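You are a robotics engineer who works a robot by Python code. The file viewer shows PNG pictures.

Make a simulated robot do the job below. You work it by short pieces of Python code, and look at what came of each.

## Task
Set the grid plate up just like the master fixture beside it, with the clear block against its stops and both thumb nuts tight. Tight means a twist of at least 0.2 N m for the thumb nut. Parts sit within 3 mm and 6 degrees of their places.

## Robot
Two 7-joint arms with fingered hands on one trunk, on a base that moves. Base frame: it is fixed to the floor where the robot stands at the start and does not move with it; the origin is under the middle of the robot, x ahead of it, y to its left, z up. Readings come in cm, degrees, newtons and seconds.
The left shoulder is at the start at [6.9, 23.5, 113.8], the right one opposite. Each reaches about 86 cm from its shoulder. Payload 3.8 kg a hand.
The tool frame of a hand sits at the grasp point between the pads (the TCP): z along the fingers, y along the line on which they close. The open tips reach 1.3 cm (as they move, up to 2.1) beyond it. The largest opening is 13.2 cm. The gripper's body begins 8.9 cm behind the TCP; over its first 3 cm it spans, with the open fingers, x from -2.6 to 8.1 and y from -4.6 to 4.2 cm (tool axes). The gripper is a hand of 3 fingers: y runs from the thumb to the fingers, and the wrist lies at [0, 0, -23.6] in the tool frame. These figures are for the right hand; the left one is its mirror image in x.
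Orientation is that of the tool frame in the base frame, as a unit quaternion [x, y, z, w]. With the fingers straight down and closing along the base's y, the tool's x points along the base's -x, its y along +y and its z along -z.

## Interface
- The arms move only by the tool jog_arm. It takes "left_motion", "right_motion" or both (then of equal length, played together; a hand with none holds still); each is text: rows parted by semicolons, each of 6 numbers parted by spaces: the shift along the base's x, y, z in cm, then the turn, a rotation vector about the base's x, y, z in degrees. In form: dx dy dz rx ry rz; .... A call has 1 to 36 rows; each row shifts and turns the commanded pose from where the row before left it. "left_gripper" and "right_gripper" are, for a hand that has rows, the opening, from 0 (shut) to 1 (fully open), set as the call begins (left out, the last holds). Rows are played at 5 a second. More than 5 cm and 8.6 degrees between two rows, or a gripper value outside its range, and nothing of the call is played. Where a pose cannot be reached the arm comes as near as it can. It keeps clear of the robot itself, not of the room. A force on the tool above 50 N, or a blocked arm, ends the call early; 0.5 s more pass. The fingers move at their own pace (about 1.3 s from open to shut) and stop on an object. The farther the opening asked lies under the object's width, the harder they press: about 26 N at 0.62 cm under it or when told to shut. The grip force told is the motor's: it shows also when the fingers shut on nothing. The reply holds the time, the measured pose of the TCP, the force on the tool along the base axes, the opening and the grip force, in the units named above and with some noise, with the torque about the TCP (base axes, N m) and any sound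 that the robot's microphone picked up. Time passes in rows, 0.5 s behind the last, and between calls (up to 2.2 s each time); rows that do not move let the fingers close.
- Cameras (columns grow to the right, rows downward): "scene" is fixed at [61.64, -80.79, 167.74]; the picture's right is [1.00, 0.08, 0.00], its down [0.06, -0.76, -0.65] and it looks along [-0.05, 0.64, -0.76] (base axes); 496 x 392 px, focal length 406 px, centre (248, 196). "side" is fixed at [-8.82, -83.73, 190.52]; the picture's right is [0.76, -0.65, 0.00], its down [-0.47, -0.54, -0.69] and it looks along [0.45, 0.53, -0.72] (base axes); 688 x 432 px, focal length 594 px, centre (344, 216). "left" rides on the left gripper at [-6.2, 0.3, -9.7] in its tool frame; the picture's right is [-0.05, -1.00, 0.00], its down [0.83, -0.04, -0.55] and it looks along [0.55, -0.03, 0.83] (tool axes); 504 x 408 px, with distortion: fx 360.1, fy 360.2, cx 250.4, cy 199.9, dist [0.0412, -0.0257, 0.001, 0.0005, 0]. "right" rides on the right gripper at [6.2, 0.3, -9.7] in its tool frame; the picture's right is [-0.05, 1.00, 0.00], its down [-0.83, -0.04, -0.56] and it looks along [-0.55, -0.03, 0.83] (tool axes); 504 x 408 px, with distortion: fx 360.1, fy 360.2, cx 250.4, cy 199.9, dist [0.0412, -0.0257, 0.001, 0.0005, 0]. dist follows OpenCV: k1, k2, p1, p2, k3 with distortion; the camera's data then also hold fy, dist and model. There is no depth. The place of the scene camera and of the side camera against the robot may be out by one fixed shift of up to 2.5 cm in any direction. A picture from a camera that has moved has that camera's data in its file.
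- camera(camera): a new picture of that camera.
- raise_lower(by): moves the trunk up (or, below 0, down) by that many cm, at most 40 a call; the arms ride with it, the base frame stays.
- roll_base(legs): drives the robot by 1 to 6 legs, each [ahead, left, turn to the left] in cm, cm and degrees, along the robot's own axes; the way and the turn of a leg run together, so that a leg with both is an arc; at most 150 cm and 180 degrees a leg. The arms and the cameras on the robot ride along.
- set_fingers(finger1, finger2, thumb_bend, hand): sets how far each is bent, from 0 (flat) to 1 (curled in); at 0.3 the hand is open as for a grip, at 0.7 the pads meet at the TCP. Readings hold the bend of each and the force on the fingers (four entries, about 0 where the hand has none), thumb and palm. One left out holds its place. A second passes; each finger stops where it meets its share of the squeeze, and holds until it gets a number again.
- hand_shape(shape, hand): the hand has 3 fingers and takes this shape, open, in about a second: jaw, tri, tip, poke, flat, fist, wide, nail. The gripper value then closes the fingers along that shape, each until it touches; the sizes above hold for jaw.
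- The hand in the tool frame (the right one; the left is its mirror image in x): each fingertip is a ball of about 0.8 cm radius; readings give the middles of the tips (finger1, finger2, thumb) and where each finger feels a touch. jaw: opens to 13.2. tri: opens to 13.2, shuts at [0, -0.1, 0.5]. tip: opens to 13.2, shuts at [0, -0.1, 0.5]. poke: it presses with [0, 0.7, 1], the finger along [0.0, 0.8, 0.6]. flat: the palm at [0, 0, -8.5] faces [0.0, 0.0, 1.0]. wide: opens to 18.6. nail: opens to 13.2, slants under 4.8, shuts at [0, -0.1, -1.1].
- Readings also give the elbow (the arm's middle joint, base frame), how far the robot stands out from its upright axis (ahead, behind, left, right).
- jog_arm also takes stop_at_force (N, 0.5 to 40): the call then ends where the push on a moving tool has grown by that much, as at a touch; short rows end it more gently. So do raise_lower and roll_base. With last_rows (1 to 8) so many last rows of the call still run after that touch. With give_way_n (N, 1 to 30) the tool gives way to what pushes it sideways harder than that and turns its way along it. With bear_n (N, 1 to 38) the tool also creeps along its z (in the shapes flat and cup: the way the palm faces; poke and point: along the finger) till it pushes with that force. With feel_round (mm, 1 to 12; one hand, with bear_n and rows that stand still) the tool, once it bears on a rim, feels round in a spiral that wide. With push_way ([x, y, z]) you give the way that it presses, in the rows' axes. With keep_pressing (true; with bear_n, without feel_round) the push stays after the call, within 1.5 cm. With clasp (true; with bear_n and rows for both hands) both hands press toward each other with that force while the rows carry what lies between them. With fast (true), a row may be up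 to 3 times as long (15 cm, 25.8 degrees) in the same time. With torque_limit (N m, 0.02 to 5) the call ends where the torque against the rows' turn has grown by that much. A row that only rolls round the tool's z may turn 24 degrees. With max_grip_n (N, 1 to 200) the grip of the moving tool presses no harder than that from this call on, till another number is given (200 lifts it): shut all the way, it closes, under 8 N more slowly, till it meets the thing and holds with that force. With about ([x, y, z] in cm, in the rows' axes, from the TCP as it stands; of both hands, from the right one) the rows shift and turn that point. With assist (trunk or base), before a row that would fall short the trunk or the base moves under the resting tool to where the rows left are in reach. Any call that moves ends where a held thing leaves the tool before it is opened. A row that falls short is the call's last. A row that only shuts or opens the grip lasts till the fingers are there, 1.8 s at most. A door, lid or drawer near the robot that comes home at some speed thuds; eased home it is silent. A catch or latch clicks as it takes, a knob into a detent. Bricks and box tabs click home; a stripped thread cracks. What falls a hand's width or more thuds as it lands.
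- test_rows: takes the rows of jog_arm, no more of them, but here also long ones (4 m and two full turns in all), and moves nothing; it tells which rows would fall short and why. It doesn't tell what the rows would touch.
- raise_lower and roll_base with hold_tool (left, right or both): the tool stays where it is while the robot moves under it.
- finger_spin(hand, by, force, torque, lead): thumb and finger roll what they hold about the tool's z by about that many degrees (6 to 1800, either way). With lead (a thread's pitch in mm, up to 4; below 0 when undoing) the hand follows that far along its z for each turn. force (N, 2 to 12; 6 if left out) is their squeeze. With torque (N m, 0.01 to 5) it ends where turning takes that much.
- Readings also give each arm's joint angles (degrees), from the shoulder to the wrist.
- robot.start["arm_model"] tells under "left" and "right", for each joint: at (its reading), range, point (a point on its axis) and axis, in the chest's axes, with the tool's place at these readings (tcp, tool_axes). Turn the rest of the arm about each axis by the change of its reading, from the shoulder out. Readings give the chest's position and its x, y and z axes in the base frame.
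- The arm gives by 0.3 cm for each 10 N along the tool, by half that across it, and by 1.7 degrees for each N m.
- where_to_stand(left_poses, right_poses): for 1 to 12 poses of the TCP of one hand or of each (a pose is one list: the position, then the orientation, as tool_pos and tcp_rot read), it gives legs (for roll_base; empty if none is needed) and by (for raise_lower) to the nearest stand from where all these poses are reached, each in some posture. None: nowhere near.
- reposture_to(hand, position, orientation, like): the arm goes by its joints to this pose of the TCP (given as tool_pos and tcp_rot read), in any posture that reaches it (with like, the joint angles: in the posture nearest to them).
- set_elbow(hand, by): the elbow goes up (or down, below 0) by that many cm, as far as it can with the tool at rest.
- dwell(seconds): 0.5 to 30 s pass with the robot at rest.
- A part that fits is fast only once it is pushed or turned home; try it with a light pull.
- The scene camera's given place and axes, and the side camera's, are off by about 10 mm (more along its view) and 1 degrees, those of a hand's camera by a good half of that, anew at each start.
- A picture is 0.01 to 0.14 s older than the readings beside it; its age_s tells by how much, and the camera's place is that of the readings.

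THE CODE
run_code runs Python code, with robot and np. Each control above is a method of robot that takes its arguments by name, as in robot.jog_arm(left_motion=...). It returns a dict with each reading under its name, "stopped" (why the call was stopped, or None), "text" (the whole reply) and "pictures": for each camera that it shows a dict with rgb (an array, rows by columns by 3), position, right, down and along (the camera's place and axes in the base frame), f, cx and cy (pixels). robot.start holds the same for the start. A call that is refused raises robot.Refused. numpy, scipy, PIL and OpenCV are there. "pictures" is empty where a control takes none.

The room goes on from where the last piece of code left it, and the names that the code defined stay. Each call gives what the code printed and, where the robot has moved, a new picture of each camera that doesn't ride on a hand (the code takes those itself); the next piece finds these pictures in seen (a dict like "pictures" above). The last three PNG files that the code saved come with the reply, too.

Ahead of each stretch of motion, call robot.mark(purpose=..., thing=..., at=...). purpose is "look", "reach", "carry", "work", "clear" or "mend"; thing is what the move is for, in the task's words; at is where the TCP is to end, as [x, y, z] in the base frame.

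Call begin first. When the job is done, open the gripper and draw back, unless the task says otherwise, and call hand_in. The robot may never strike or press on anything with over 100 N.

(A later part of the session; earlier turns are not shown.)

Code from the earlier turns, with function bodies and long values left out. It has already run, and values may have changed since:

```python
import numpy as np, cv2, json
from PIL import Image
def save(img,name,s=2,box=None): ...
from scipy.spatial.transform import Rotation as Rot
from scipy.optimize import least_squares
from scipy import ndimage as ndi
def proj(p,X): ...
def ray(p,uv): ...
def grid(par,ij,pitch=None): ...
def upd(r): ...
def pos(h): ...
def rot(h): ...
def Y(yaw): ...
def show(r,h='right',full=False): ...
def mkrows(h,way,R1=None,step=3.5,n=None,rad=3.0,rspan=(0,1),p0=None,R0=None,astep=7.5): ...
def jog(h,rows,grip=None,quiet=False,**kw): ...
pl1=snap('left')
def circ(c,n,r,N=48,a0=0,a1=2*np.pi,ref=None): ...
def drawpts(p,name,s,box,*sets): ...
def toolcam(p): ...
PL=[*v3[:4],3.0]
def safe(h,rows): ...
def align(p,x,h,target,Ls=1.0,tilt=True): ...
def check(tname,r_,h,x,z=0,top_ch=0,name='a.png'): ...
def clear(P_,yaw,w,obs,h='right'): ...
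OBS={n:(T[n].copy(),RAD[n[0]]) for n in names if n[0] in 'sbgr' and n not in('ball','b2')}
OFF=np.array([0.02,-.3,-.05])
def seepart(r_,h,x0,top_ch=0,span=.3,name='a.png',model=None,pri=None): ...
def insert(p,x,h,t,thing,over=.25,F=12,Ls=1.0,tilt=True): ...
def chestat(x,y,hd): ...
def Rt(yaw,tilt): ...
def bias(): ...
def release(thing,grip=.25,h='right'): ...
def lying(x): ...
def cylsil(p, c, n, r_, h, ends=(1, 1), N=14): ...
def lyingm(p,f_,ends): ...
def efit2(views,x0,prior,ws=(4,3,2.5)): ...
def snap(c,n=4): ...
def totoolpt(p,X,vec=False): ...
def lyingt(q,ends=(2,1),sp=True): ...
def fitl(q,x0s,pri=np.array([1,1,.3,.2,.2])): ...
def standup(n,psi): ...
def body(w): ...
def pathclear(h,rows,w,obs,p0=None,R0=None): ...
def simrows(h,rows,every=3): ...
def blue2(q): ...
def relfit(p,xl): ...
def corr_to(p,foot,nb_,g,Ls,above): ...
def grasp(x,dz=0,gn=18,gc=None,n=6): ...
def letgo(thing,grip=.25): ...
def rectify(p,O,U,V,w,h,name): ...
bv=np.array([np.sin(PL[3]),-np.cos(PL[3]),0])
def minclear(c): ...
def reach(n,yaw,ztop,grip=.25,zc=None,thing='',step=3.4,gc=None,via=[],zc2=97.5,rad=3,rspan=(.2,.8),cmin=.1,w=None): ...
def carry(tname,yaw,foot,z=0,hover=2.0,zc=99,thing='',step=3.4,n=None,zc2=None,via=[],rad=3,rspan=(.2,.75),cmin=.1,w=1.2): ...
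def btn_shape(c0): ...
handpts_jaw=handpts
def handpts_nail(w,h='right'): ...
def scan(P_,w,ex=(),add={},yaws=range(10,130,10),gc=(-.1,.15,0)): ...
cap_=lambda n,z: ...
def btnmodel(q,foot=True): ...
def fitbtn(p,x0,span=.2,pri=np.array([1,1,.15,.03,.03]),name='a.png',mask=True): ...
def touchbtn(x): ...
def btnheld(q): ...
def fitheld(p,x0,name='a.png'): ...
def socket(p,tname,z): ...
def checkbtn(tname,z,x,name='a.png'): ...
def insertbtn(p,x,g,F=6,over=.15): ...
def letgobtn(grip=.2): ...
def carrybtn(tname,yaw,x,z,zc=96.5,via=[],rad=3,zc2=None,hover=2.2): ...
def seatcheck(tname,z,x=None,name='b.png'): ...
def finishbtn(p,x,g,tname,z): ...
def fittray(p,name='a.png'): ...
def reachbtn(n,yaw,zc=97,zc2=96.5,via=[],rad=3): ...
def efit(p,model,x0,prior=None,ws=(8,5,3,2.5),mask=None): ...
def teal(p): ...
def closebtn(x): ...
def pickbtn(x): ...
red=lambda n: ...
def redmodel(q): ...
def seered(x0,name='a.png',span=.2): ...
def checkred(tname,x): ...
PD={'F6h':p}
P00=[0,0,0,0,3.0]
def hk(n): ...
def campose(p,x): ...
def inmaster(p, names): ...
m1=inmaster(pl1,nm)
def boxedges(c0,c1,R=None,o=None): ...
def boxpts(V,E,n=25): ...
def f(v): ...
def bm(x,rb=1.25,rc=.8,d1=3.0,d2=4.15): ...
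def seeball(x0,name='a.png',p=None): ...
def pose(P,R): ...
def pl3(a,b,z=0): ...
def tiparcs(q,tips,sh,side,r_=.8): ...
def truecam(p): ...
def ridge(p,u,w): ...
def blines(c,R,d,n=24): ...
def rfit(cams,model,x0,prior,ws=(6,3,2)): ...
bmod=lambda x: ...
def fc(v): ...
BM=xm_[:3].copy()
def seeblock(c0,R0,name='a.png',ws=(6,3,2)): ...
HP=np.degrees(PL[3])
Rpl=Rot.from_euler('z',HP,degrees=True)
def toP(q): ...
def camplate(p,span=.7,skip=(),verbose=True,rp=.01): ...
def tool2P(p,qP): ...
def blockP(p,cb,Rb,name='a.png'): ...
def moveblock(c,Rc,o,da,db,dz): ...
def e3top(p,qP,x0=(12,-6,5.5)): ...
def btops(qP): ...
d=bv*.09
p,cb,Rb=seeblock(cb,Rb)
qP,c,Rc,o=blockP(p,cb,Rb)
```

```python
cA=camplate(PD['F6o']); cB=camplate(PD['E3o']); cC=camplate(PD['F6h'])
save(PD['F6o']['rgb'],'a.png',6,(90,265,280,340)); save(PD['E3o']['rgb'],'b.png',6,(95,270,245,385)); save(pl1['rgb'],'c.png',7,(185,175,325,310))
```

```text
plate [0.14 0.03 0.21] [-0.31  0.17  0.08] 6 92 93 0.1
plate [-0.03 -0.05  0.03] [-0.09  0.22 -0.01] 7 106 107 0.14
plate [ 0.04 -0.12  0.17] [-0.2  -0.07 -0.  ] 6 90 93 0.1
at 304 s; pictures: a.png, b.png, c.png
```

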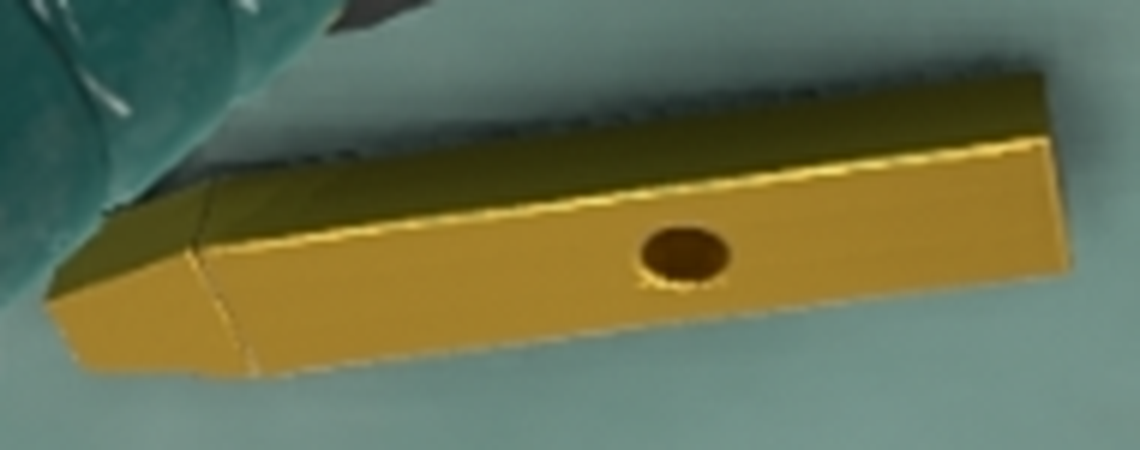

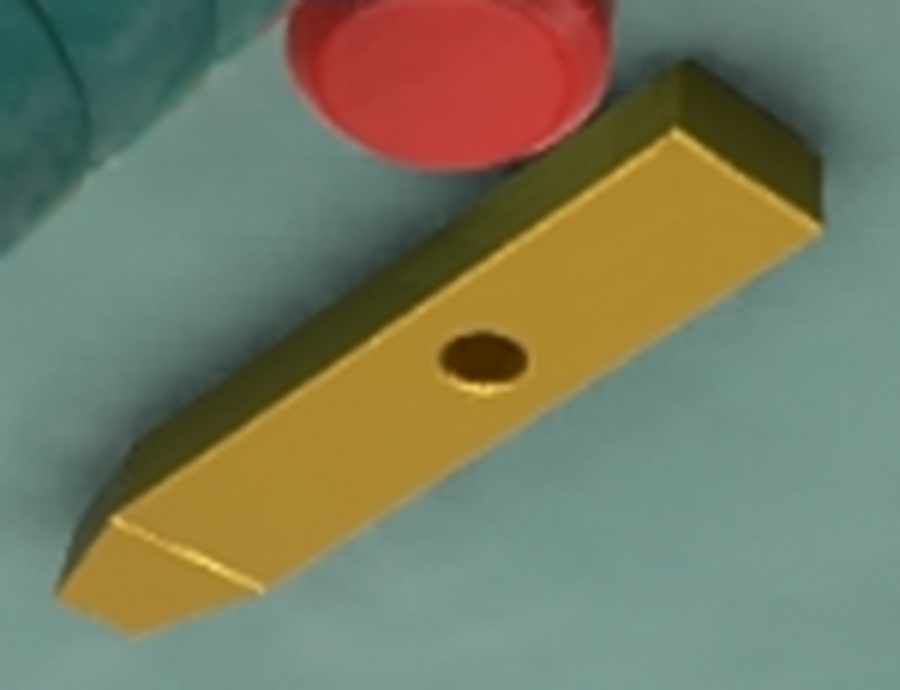

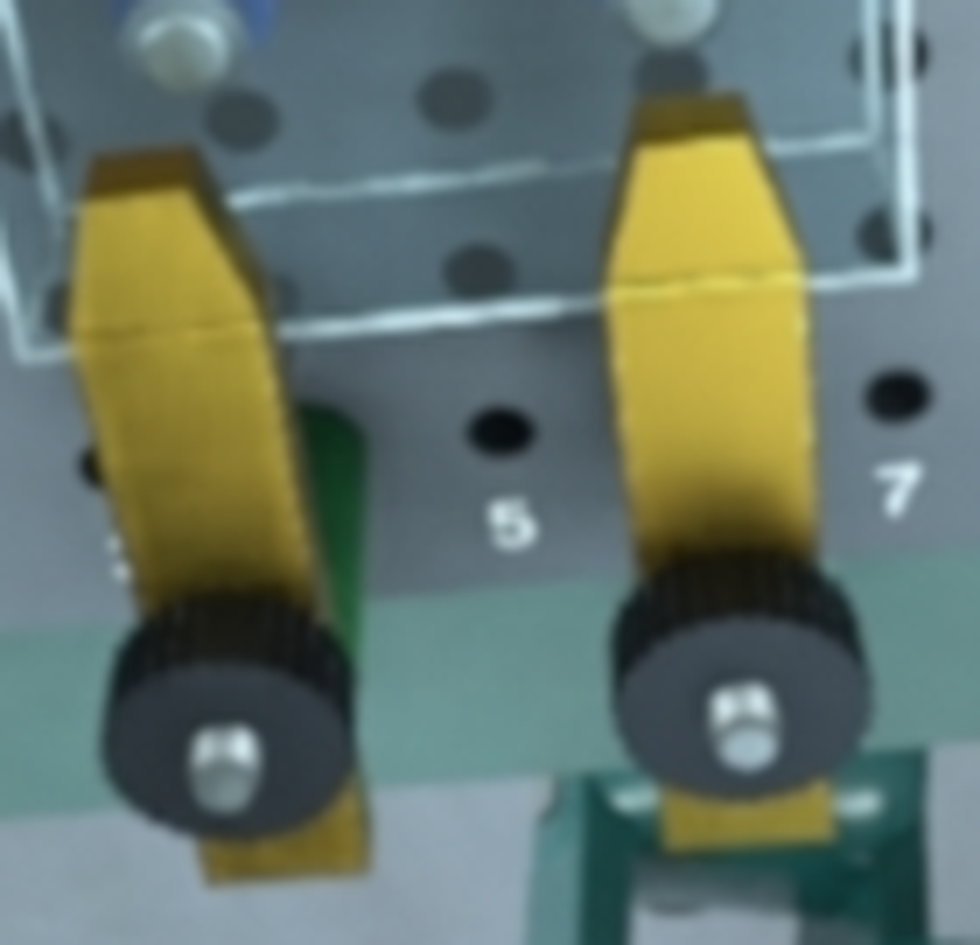

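```python
def kpts(d):
    Lh,Lt,Ln,w,wn,t=d
    P_={'h-':[-Lh,-w/2,0],'h+':[-Lh,w/2,0],'t-':[Lt,-w/2,0],'t+':[Lt,w/2,0],'n-':[Ln,-wn/2,0],'n+':[Ln,wn/2,0],'o':[0,0,0]}
    for k in list(P_): P_['b'+k]=[*P_[k][:2],-t]
    return P_
U=lambda o,s,d:{k:np.array(v)/s+o-.5 for k,v in d.items()}
A_=U(np.array([90,265]),6,{'h-':(1047,140),'h+':(1072,266),'t-':(192,252),'t+':(260,377),'n-':(46,302),'n+':(84,371),'bh-':(1042,71),'bt-':(211,184),'o':(685,258)})
B_=U(np.array([95,270]),6,{'h-':(676,128),'h+':(824,229),'t-':(111,519),'t+':(266,592),'n-':(55,597),'n+':(137,638),'bh-':(688,59),'bh+':(822,157),'bt-':(137,441),'o':(484,361)})
M6=U(np.array([185,175]),7,{'n+':(634,143),'n-':(746,133),'t+':(607,291),'t-':(805,275),'h+':(664,853),'h-':(836,840),'bn+':(638,100),'bn-':(741,92)})
M4=U(np.array([185,175]),7,{'n+':(86,199),'n-':(190,190),'t+':(72,336),'t-':(260,322),'h+':(208,887),'h-':(371,872),'bn+':(94,153),'bn-':(195,146)})
def res(q,D,c,th,d):
    K=kpts(d); return np.concatenate([proj(q,[Rot.from_euler('z',th).apply(K[k])+c])[0]-u for k,u in D.items()])
def f(v): return np.r_[res(cA,A_,v[:3],v[3],v[4:10]),res(cB,B_,v[:3],v[3],v[4:10]),(v[2]-v[9]+1.95)*10]
s=least_squares(f,[26.5,-9.8,-1,-.76,4,5,7,2.2,1.2,1]); print(s.x.round(3),np.degrees(s.x[3]),np.abs(s.fun).max()); KD=s.x[4:10]; k1P=s.x[:4]
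for D,b_ in((M4,9),(M6,15)):
    s=least_squares(lambda v:res(m1,D,v[:3],v[3],KD),[3,-b_,7.3,0]); print(s.x.round(3),np.degrees(s.x[3]).round(2),np.abs(s.fun).max())
for nme,u,b_ in(('stud',(224,787),9),('stud',(749,745),15),('nut',(230,750),9),('nut',(745,707),15)):
    rr=ray(m1,np.array(u)/7+[185,175]-.5)[0]; k=(3-m1['position'][0])/rr[0]; print(nme,(m1['position']+k*rr).round(2))
```

```text
[26.532 -9.761 -1.032 -0.746  4.084  5.02   6.778  2.142  1.186  0.947] -42.7197924142923 0.8889587298875483
[ 2.961 -8.991  7.359 -0.001] -0.07 0.5535550391415711
[  3.085 -14.995   7.54    0.001] 0.08 0.9596253911961696
stud [ 3.   -8.99  9.55]
stud [  3.   -15.01   9.55]
nut [ 3.   -9.02  8.98]
nut [  3.   -15.02   8.97]
at 304 s; pictures: none, as the robot has not moved
```

```python
save(PD['Bo']['rgb'],'a.png',8,(80,325,170,408)); 
qq=camplate(PD['Bp']); img=PD['Bp']['rgb'].astype(float).mean(2)
outs=[]
for pp in (PD['Bp'],PD['Bo']):
  qq=camplate(pp,verbose=False); img=pp['rgb'].astype(float).mean(2)
  for b_ in(9,15):
    zz=np.arange(5,10,.01); w=qq['position'][:2]-[3,-b_]; a0=np.arctan2(w[1],w[0]); an=a0+np.radians(np.linspace(-80,80,90))
    X=np.stack([3+.3*np.cos(an)[None]+0*zz[:,None],-b_+.3*np.sin(an)[None]+0*zz[:,None],zz[:,None]+0*an[None]],-1); u=proj(qq,X.reshape(-1,3))
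    I_=ndi.map_coordinates(img,[u[:,1],u[:,0]],order=3,mode='nearest').reshape(len(zz),-1); outs.append(I_[::-1])
    seg=I_[(zz>6.9)&(zz<8.7)]; seg=seg-ndi.gaussian_filter1d(seg,20,axis=0); F=np.abs(np.fft.rfft(seg*np.hanning(len(seg))[:,None],2048,axis=0)).mean(1); fr=np.fft.rfftfreq(2048,.01); k=np.argsort(-F*(fr>2.5))[:1]
    pk=[i for i in range(1,len(F)-1) if F[i]>F[i-1] and F[i]>F[i+1] and 2<fr[i]<16]; print([(round(10/fr[i],2),int(F[i])) for i in pk])
Image.fromarray(np.clip(np.hstack(outs),0,255).astype(np.uint8)).resize((720,1000)).save('b.png')
```

```text
plate [0.22 0.09 0.23] [-0.06 -0.18  0.16] 24 372 375 0.15
[(np.float64(3.06), 131), (np.float64(2.23), 63), (np.float64(1.26), 6), (np.float64(1.03), 3), (np.float64(0.92), 2), (np.float64(0.78), 0)]
[(np.float64(3.72), 139), (np.float64(1.88), 16), (np.float64(1.63), 11), (np.float64(1.27), 5), (np.float64(1.04), 2), (np.float64(0.84), 0)]
[(np.float64(4.65), 138), (np.float64(2.88), 128), (np.float64(1.81), 60), (np.float64(1.27), 74), (np.float64(0.98), 7), (np.float64(0.78), 3), (np.float64(0.69), 2)]
[(np.float64(4.76), 125), (np.float64(2.53), 154), (np.float64(1.91), 43), (np.float64(1.6), 26), (np.float64(1.27), 40), (np.float64(1.02), 6), (np.float64(0.88), 5), (np.float64(0.64), 1)]
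at 304 s; pictures: a.png, b.png
```

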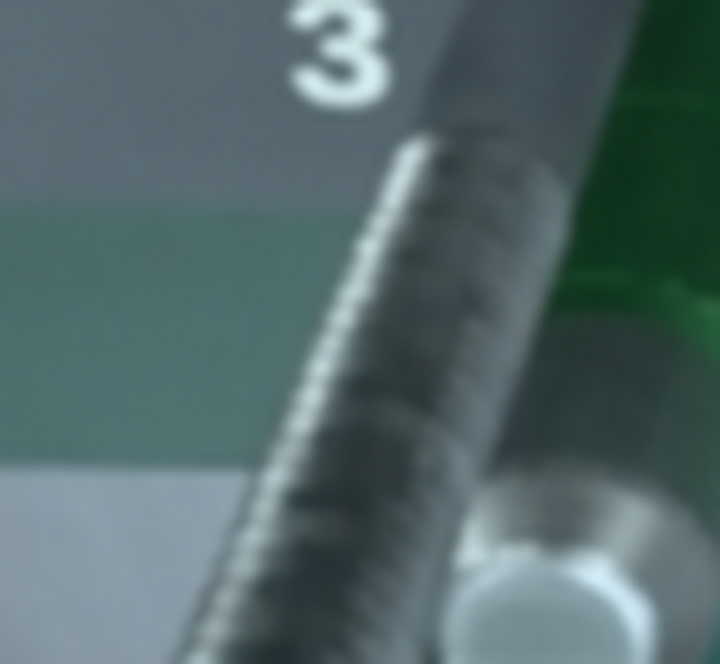

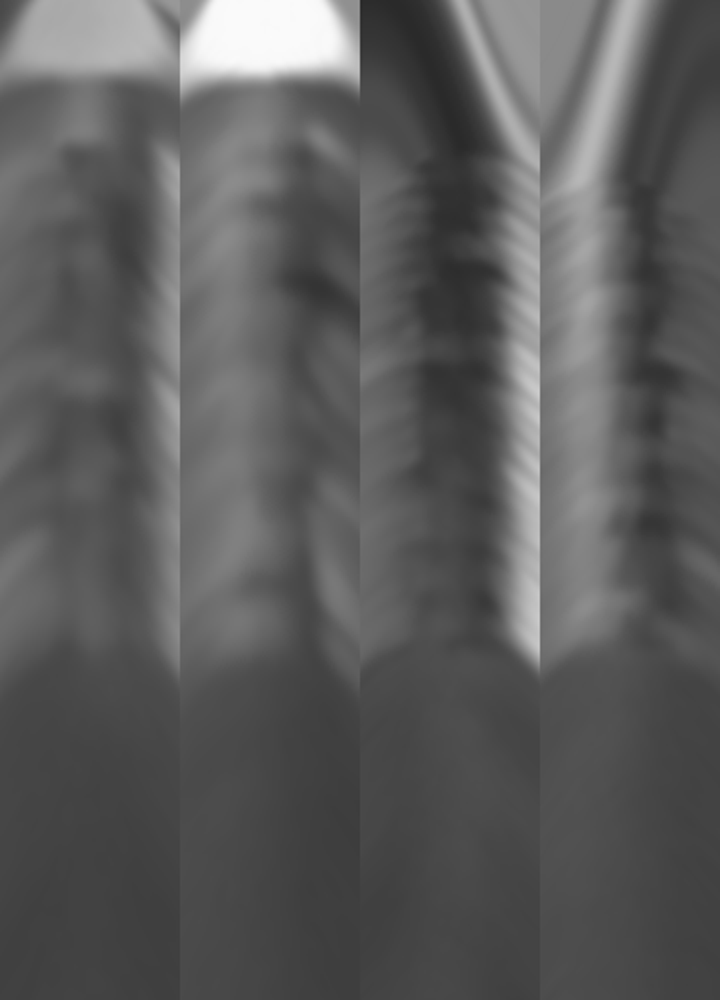

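```python
OFFL=OFF+Rpl.apply([.2,-.1,.2])
def P2B(X,off=None): return np.array(PL[:3])+(OFFL if off is None else off)+Rpl.apply(X)
KD=np.array([4.1,5.0,6.8,2.17,1.2,.98])
hk1=HP+np.degrees(k1P[3]); ak=np.array([np.cos(np.radians(hk1)),np.sin(np.radians(hk1)),0])
g_=P2B(k1P[:3])+ak*1.2; g_[2]=86.1; print(g_,hk1)
robot.mark(purpose='reach',thing='clamp',at=g_.round(2).tolist())
p0=pos('left')
rows=mkrows('left',[p0+[0,0,6.3],g_+[-4,-1.5,13],g_+[0,0,6]],Y(hk1),rad=2.5,rspan=(.3,.95),step=3.0)
def clearblock(h,rows,w,shape=handpts_jaw,p0=None,R0=None):
    P_=pos(h) if p0 is None else np.array(p0,float); R_=rot(h) if R0 is None else R0; H=shape(w,h); out=[]
    for rw in rows:
        P_=P_+rw[:3]; R_=Rot.from_rotvec(rw[3:],degrees=True)*R_; X=Rpl.inv().apply(R_.apply(H[:,:3])+P_-P2B([0,0,0],OFF))
        dd=np.maximum(np.abs(X-BM)-[3.6,5.25,1.5],0); best=((np.linalg.norm(dd,axis=1)-H[:,3]).min(),'blk'); Xb=R_.apply(H[:,:3])+P_-OFF
        for n,(c,r_) in OBS.items():
            dr=np.linalg.norm(Xb[:,:2]-c[:2],axis=1)-r_; dz=Xb[:,2]-c[2]; d=(np.where(dz>0,np.hypot(np.maximum(dr,0),dz),dr)-H[:,3]).min()
            if d<best[0]: best=(d,n)
        out.append('%.1f%s'%best)
    return ' '.join(out)
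cs=clearblock('left',rows,11.9); print(cs)
assert minclear(cs)>.2
r=jog('left',safe('left',rows))
r=upd(robot.hand_shape(shape='nail',hand='left')); show(r,'left')
p=snap('left'); PD['k1h']=p; save(p['rgb'],'a.png',2.4)
```

```text
[63.54144371 -0.12380428 86.1       ] -23.306052622734757
0.6blk 1.4blk 3.6E9 3.3E9 3.6E9 4.2blk 5.0blk 5.6F6 5.2F6 5.0F6 5.2F6 5.5F6
t 306.6 stop None | left pos [63.59, -0.16, 92.02] yaw -23.5 z [ 0.  0. -1.] F [-0.8, -0.6, -0.4] T [0.0, 0.02, 0.0] w 11.87 g 0.1
   tips [[-1.19, 6.66, 0.52], [1.21, 6.7, 0.66], [0.02, -6.85, 0.42]] ff [0.1, 0.0, 0.1, 0.0, 0.0, 0.1]
    ["left joints allow a turn about the tool's z of: [100.0, -240.0]"]
t 307.5 stop None | left pos [63.6, -0.15, 92.04] yaw -23.5 z [ 0.     0.002 -1.   ] F [0.5, -0.2, -0.5] T [0.0, 0.02, 0.01] w 13.16 g 0.0
   tips [[-1.23, 7.37, 0.54], [1.17, 7.41, 0.56], [-0.06, -7.61, 0.36]] ff [0.1, 0.1, 0.0, 0.0, 0.0, 0.0]
at 308 s; pictures: scene, side, a.png
```

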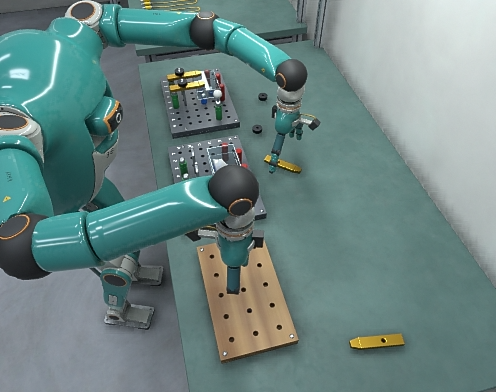

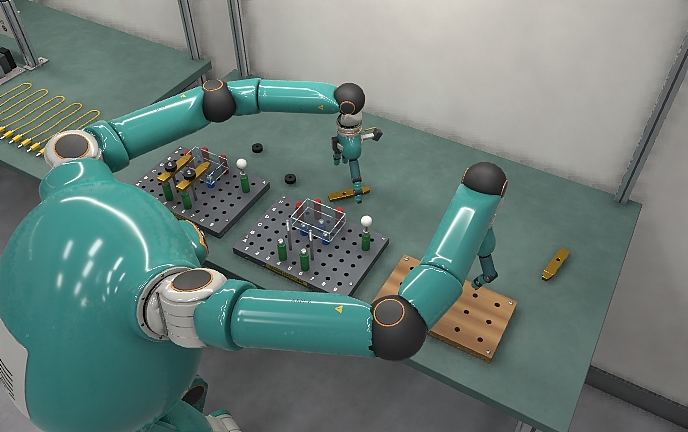

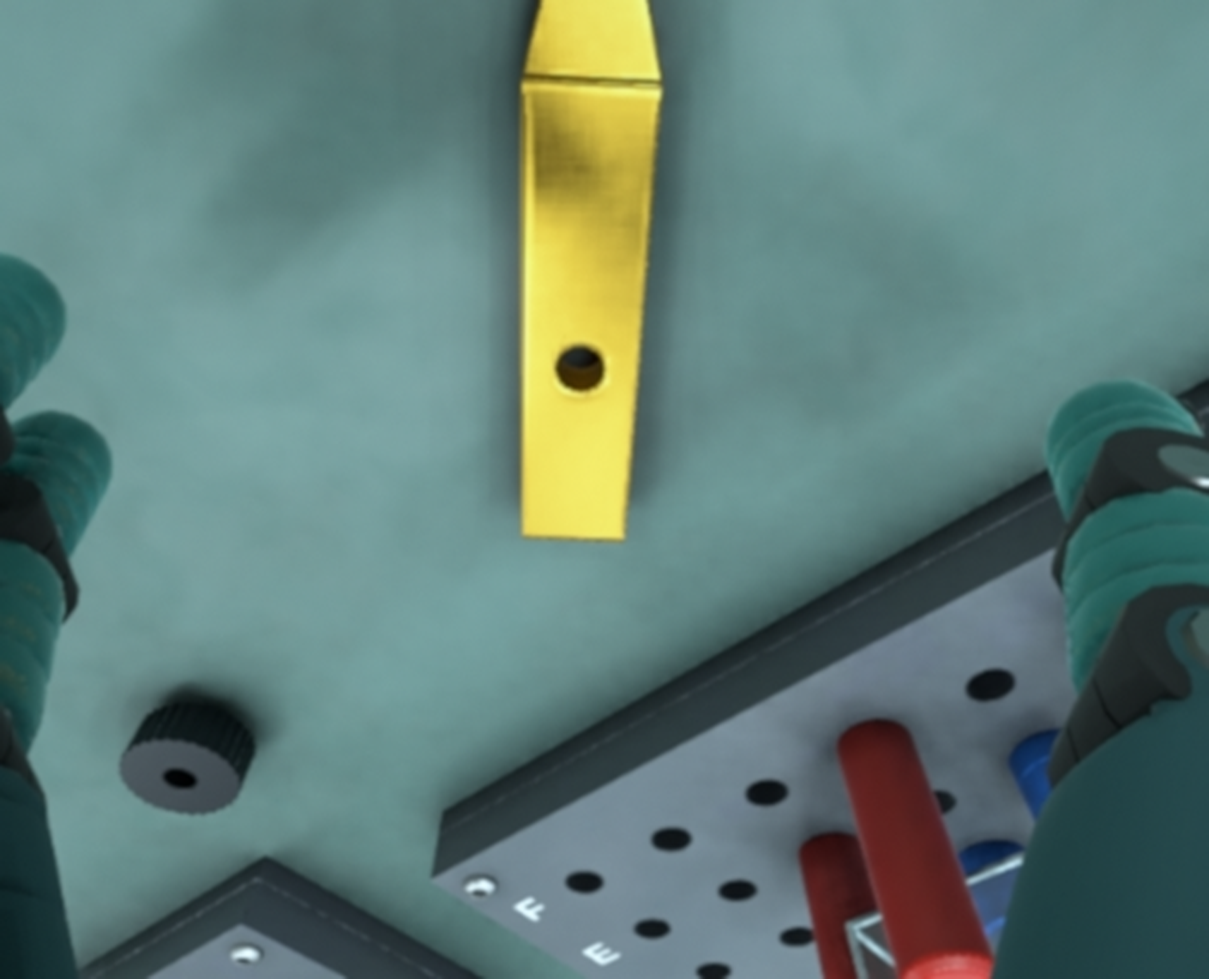

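```python
def line(a,b,out,n):
    X=np.array(a,float)+(np.array(b,float)-a)*np.linspace(.05,.95,n)[:,None]; return X,X+np.array(out)*.02
def kmodel(c,R,d=None,rh=.45,parts='shtc'):
    Lh,Lt,Ln,w,wn,t=KD if d is None else d; L=[]
    for s in(1,-1):
        if 's' in parts: L.append(line([-Lh,s*w/2,-.03],[Lt,s*w/2,-.03],[0,s,0],36))
        if 't' in parts: L.append(line([Lt,s*w/2,-.03],[Ln,s*wn/2,-.03],[0,s,0],8))
    if 'h' in parts: L.append(line([-Lh,-w/2,-.03],[-Lh,w/2,-.03],[-1,0,0],14))
    if 'c' in parts: L.append(circ([0,0,-.05],[0,0,1],rh,32))
    return [(R.apply(a)+c,R.apply(b)+c) for a,b in L]
q=truecam(p); c0=np.r_[P2B(k1P[:3])[:2],87.0]
v,I=efit(q,lambda v:kmodel(np.r_[v[:2],87.0],Rot.from_euler('z',v[2]),[v[3],v[4],6.8,v[5],1.2,1],v[6]),[*c0[:2],np.radians(hk1),4.1,5.0,2.2,.45],prior=np.array([1,1,.1,.2,.2,.2,.1]),ws=(10,6,3,2))
print(v.round(3),np.degrees(v[2]),I['inl'],I['n'],I['med']); drawpts(q,'a.png',4,(150,0,340,240),I['u'])
```

```text
[62.239  0.291 -0.41   4.036  5.069  2.174  0.471] -23.49252413006843 125 127 0.17
at 308 s; pictures: a.png
```

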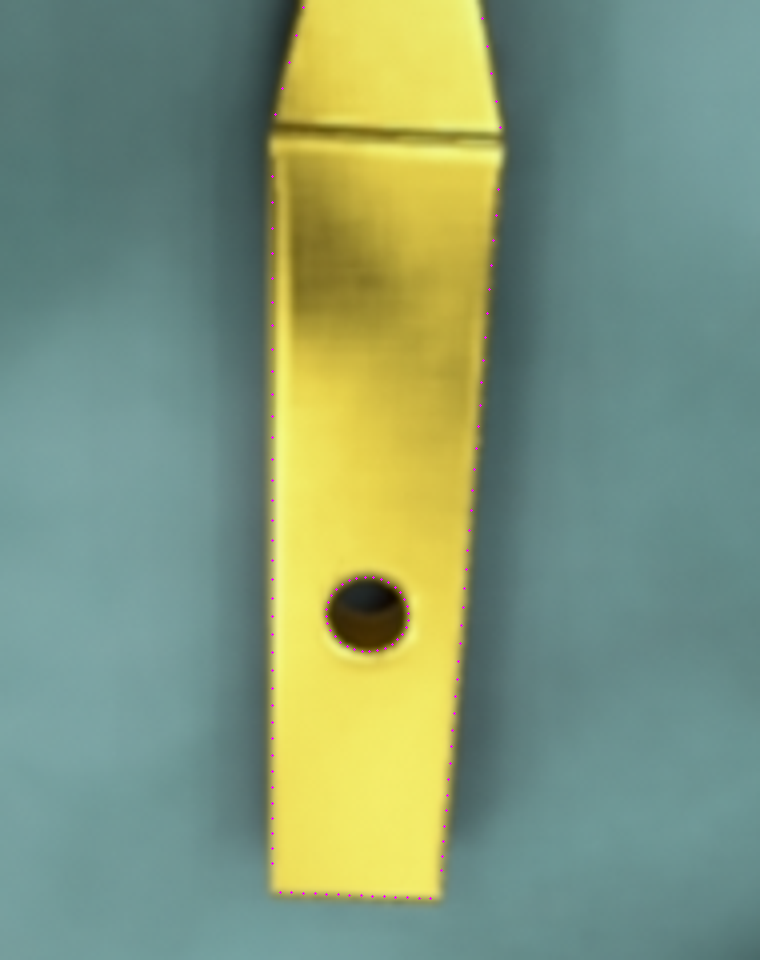

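```python
KD=np.array([4.05,5.05,6.8,2.18,1.2,1.0])
hk1=np.degrees(v[2]); R1=Y(hk1); k1c=np.r_[v[:2],87.0]
g_=k1c+R1.apply([-1.15,.1,0]); g_[2]=85.8; d=g_-pos('left'); a=(R1*rot('left').inv()).as_rotvec(degrees=True); print(d,a)
rows=[[d[0]/2,d[1]/2,-.6,*(a/2)],[d[0]/2,d[1]/2,-1.0,*(a/2)],[0,0,-1.2,0,0,0],[0,0,-1.2,0,0,0]]; rest=d[2]+4.0; rows+=[[0,0,rest/8,0,0,0]]*8
r=jog('left',rows,grip=.255,stop_at_force=3)
def seeclamp(h,c0,R0,name='a.png',ws=(8,4,2.5,2),parts='shc',pri=(1,1,.3,.05,.05,.1)):
    p=snap(h); q=toolcam(p); m=teal(q) if h=='right' else tealL(q)
    x,I=efit(q,lambda x:kmodel(x[:3],Rot.from_rotvec(x[3:6])*R0,rh=.47,parts=parts),np.r_[c0,0,0,0],prior=np.array(pri),ws=ws,mask=m)
    Rk=Rot.from_rotvec(x[3:6])*R0
    print('clamp in tool',x[:3].round(3),(Rk*(Rot.from_quat([0,1,0,0])).inv()).as_rotvec(degrees=True).round(2) if h=='left' else (Rk*(Rot.from_quat([1,0,0,0])).inv()).as_rotvec(degrees=True).round(2),I['inl'],I['n'],I['med'],'| base',(p['tcp']+p['R'].apply(x[:3])).round(2),(p['R']*Rk).as_rotvec(degrees=True).round(2))
    drawpts(q,name,2.4,(0,0,504,408),I['u']); return p,x[:3],Rk
def tealL(q):
    im=ndi.gaussian_filter(q['rgb'].astype(float),(1,1,0)); m=(im[...,0]<.68*im[...,1])&(im[...,2]>.8*im[...,1]); return ndi.binary_dilation(m,iterations=3)
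Ri=rot('left').inv()
p,ck,Rk=seeclamp('left',Ri.apply(k1c-pos('left')),Ri*Rot.from_euler('z',hk1,degrees=True))
```

```text
[-0.26608633  0.07392838 -6.24      ] [-0.11218864  0.02332763  0.04872787]
t 311.1 stop None | left pos [63.22, -0.18, 85.81] yaw -23.5 z [ 0.     0.002 -1.   ] F [0.3, -0.2, -0.4] T [0.0, -0.04, -0.03] w 3.48 g 0.1
   tips [[-1.22, 2.47, -1.11], [1.18, 2.59, -0.98], [-0.04, -2.6, -1.15]] ff [0.0, 0.4, 0.0, 0.0, 0.1, 0.0]
    ['left_touch: [-, [1.2, 1.95, -0.21], -]', "left joints allow a turn about the tool's z of: [100.0, -240.0]"]
clamp in tool [ 1.067 -0.026 -1.278] [-0.97  0.04 -0.  ] 108 117 0.25 | base [62.23  0.22 87.09] [  1.08  -0.16 -23.54]
at 311 s; pictures: scene, side, a.png
```

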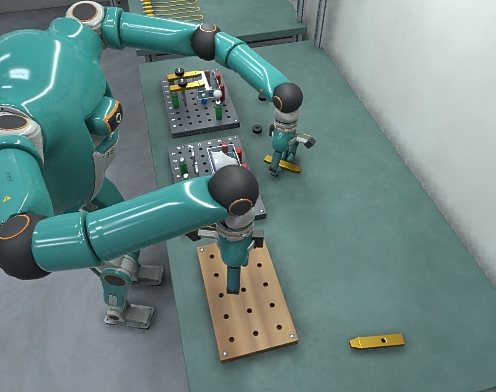

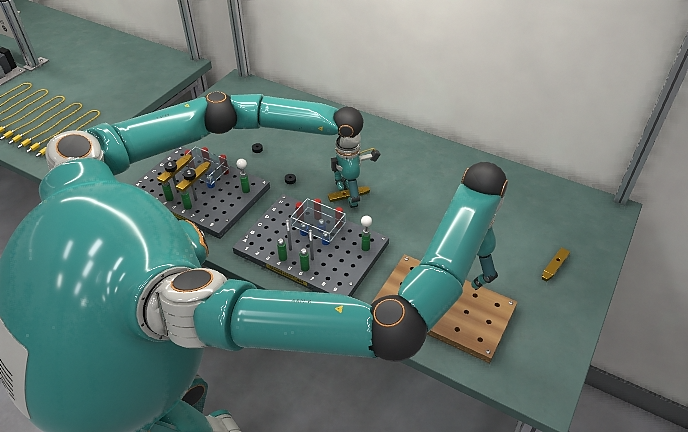

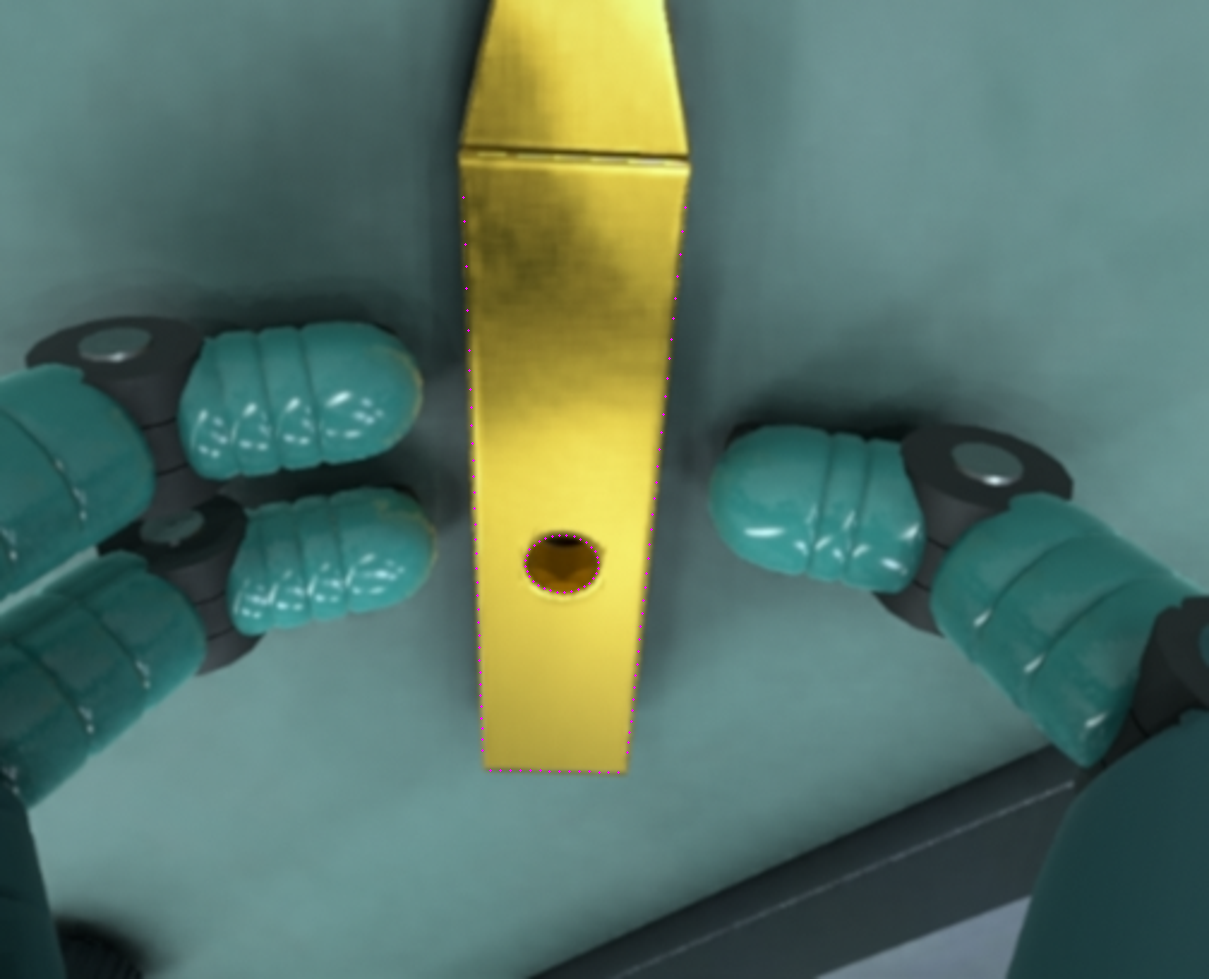

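```python
r=jog('left',[[0,0,-.06,0,0,0]]+[[0]*6]*6,grip=0,max_grip_n=16,bear_n=3)
p,ck,Rk=seeclamp('left',ck,Rk)
```

```text
t 314.1 stop None | left pos [63.28, -0.14, 85.56] yaw -23.5 z [ 0.002  0.002 -1.   ] F [0.7, 0.8, 3.0] T [-0.03, 0.02, 0.01] w 1.64 g 16.3
   tips [[-1.21, 1.46, -1.07], [1.3, 1.53, -1.16], [0.01, -1.89, -1.31]] ff [6.9, 7.1, 0.0, 0.0, 13.7, 0.0]
    ['left_mean force: [-0.09, 0.55, 3.12]', 'left_touch: [[-1.15, 0.9, -1.13], [1.19, 0.91, -1.08], [0.02, -1.35, -1.33]]', 'right_mean force: [0.02, -0.05, 0.14]', "left joints allow a turn about the tool's z of: [100.0, -240.0]"]
clamp in tool [ 1.066 -0.242 -1.4  ] [-1.43  0.01 -0.24] 91 100 0.2 | base [62.2   0.06 86.96] [  1.52  -0.4  -23.3 ]
at 314 s; pictures: scene, side, a.png
```

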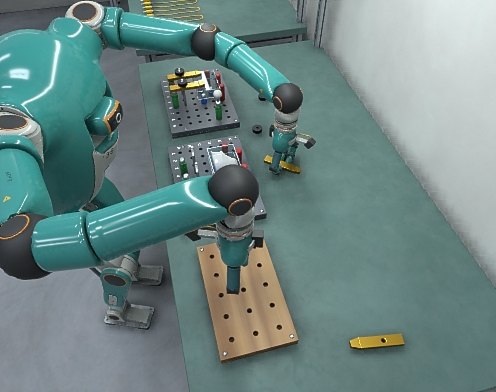

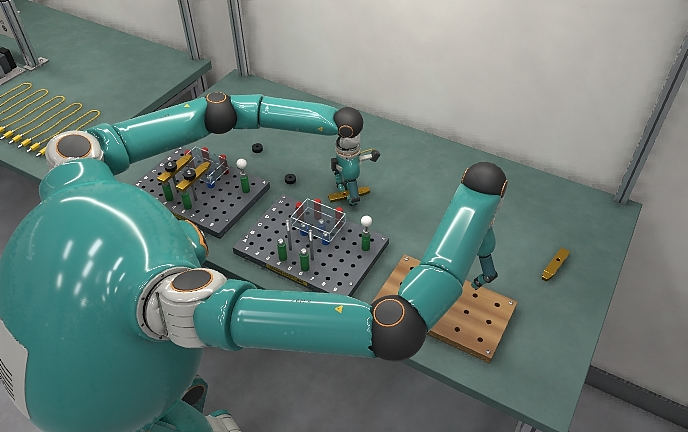

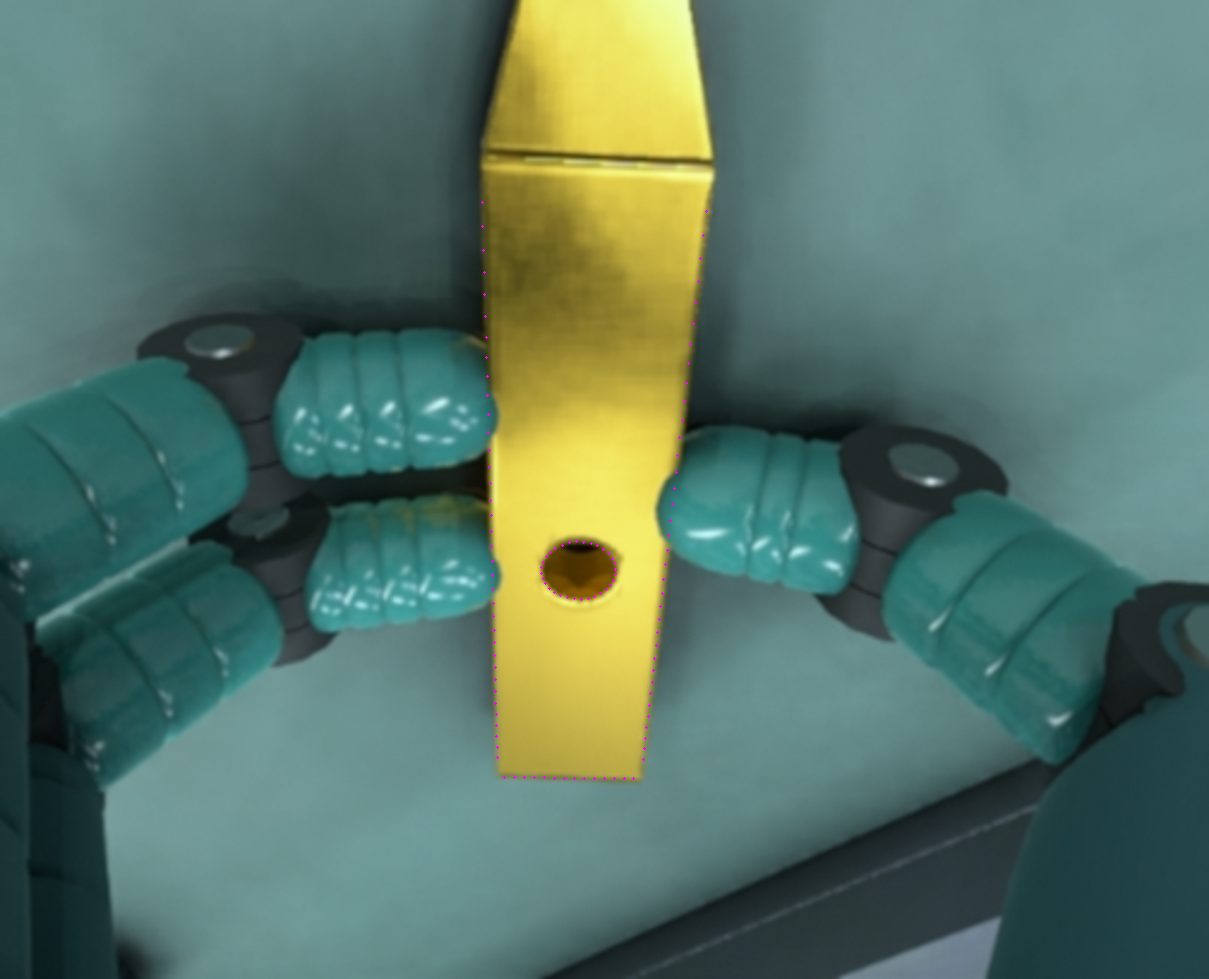

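```python
tgk=P2B([3,-9,7.3])
robot.mark(purpose='carry',thing='clamp',at=(tgk-Y(HP).apply(ck)).round(2).tolist())
r=jog('left',[[0,0,.4,0,0,0],[0,0,.8,0,0,0],[0,0,.8,0,0,0]])
p,ck,Rk=seeclamp('left',ck,Rk)
```

```text
t 315.2 stop None | left pos [63.27, -0.08, 87.66] yaw -23.5 z [ 0.     0.002 -1.   ] F [0.3, -0.3, -2.2] T [0.03, 0.0, 0.0] w 1.57 g 16.8
   tips [[-1.21, 1.46, -1.07], [1.3, 1.53, -1.16], [-0.04, -1.93, -1.23]] ff [6.4, 6.5, 0.1, 0.0, 12.8, 0.1]
    ['left_touch: [[-1.15, 0.93, -1.13], [1.19, 0.94, -1.15], [-0.05, -1.3, -1.22]]', "left joints allow a turn about the tool's z of: [100.0, -230.0]"]
clamp in tool [ 1.108 -0.231 -1.231] [-0.1   0.22 -0.17] 85 99 0.23 | base [62.16  0.15 88.89] [  0.26   0.19 -23.37]
at 315 s; pictures: scene, side, a.png
```

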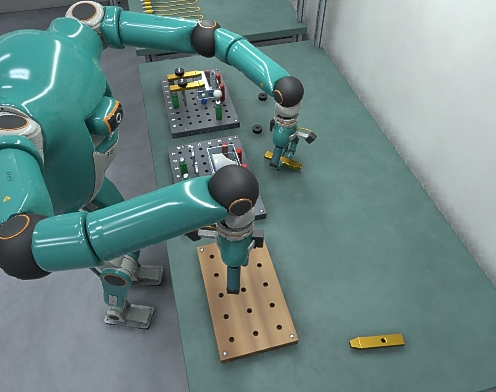

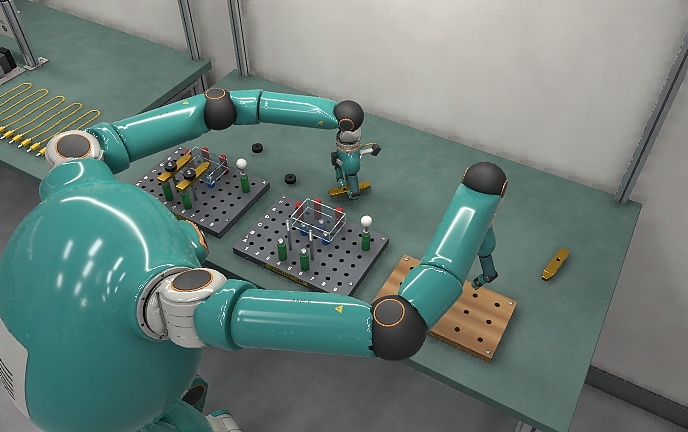

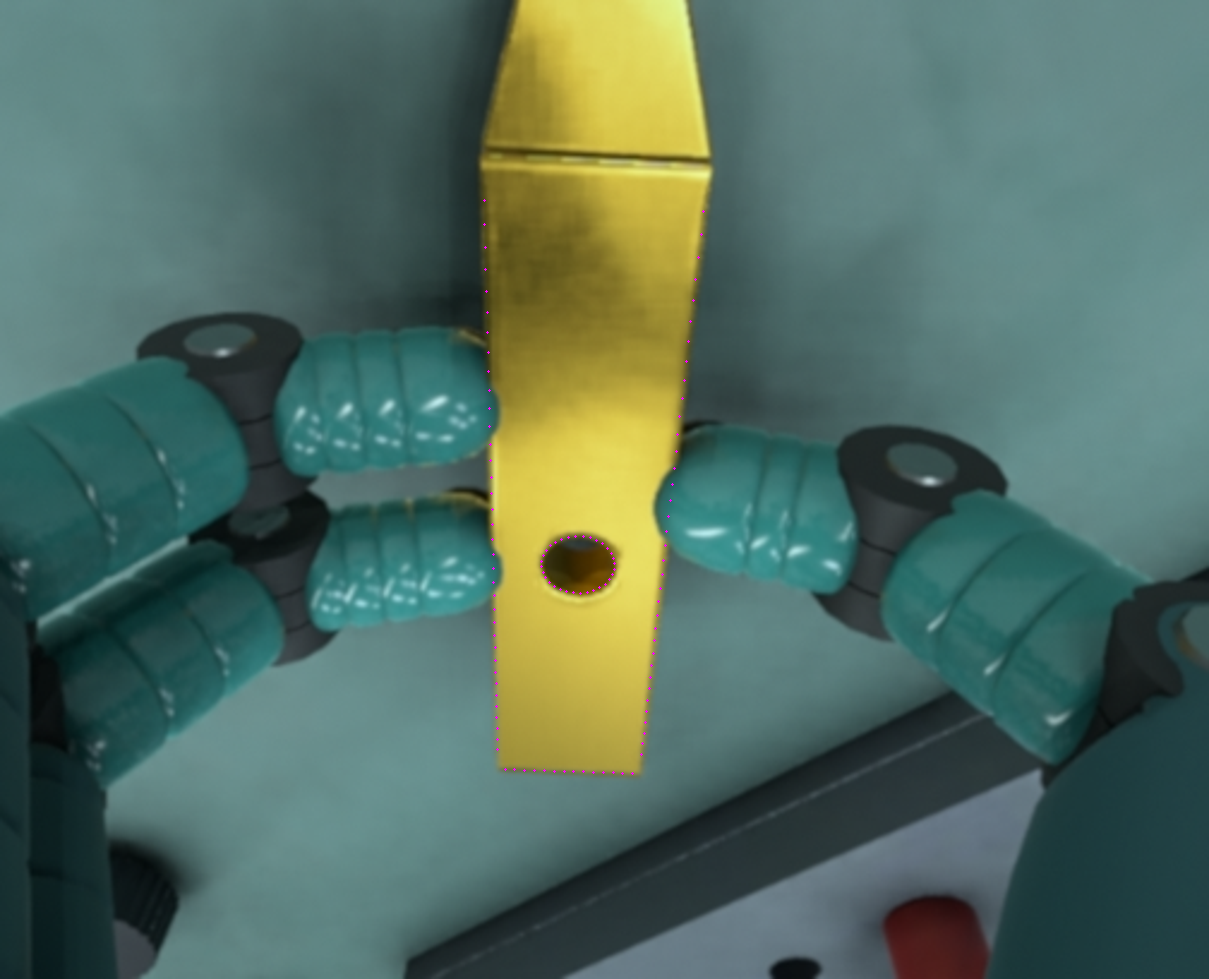

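```python
R1=Rpl*Rk.inv(); tg=P2B([3,-9,11.4])-R1.apply(ck); p0=pos('left'); print(tg)
rows=mkrows('left',[p0+[-1,0,9],[52,-2,99.8],tg+[0,0,1.3],tg],R1,rad=3.5,rspan=(.25,.85),step=2.4)
print(len(rows),clearblock('left',rows,1.6,handpts_nail)); print((np.cumsum(rows[:,:3],0)+p0).round(1).tolist())
r=jog('left',safe('left',rows))
p,ck,Rk=seeclamp('left',ck,Rk)
def clampP(p,ck,Rk,b_,name='a.png'):
    qP=camplate(p); R,o=tool2P(p,qP); c=o+R.apply(ck); Rc=R*Rk; bot=c+Rc.apply([0,0,-1.0])
    print('hole top-stud (a,Y,z)',(c-[3,-b_,0]).round(3),'bottom',(bot-[3,-b_,0]).round(3),'rot',Rc.as_rotvec(degrees=True).round(2))
    drawpts(qP,name,2.4,(0,0,504,408),proj(qP,np.vstack([a[0] for a in kmodel(c,Rc,rh=.47)])),qP['u'],proj(qP,np.vstack([circ([3,-b,9.55],[0,0,1],.3,12)[0] for b in(9,15)]))); return qP,c,Rc,o
qP,c,Rc,o=clampP(p,ck,Rk,9)
```

```text
[40.96767772 -6.17000743 98.25098172]
16 6.7F6 6.6F6 7.0F6 7.8F6 7.9F6 7.5F6 6.8F4 6.3F4 5.8blk 5.6blk 5.7blk 5.6blk 4.4B4 3.0B4 2.2B4 1.6B4
[[63.2, -0.1, 88.4], [63.0, -0.1, 89.9], [62.8, -0.1, 92.1], [62.4, -0.1, 94.4], [61.3, -0.3, 96.3], [59.5, -0.6, 97.5], [57.3, -1.0, 98.2], [55.2, -1.4, 98.8], [53.1, -1.9, 99.3], [50.9, -2.5, 99.7], [48.8, -3.2, 99.7], [46.7, -4.0, 99.7], [44.6, -4.8, 99.6], [42.5, -5.6, 99.5], [41.2, -6.1, 98.9], [41.0, -6.2, 98.3]]
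t 318.7 stop None | left pos [40.87, -5.95, 98.09] yaw 19.2 z [ 0.002  0.    -1.   ] F [0.2, 1.1, -2.2] T [0.0, 0.01, -0.01] w 1.57 g 16.0
   tips [[-1.21, 1.46, -1.07], [1.3, 1.53, -1.16], [-0.04, -1.93, -1.23]] ff [6.3, 7.0, 0.0, 0.0, 13.4, 0.0]
    ['left_touch: [[-1.2, 0.89, -1.11], [1.13, 0.96, -1.12], [0.0, -1.26, -1.23]]', "left joints allow a turn about the tool's z of: [190.0, -150.0]"]
clamp in tool [ 1.213 -0.248 -1.109] [-1.07  1.   -0.4 ] 75 85 0.19 | base [39.8  -6.58 99.2 ] [ 0.9   1.06 19.62]
plate [0.14 0.05 0.25] [-0.29 -0.48  0.  ] 11 170 173 0.29
hole top-stud (a,Y,z) [ 0.032  0.021 11.079] bottom [ 0.008  0.045 10.079] rot [1.34 1.37 0.21]
at 319 s; pictures: scene, side, a.png
```

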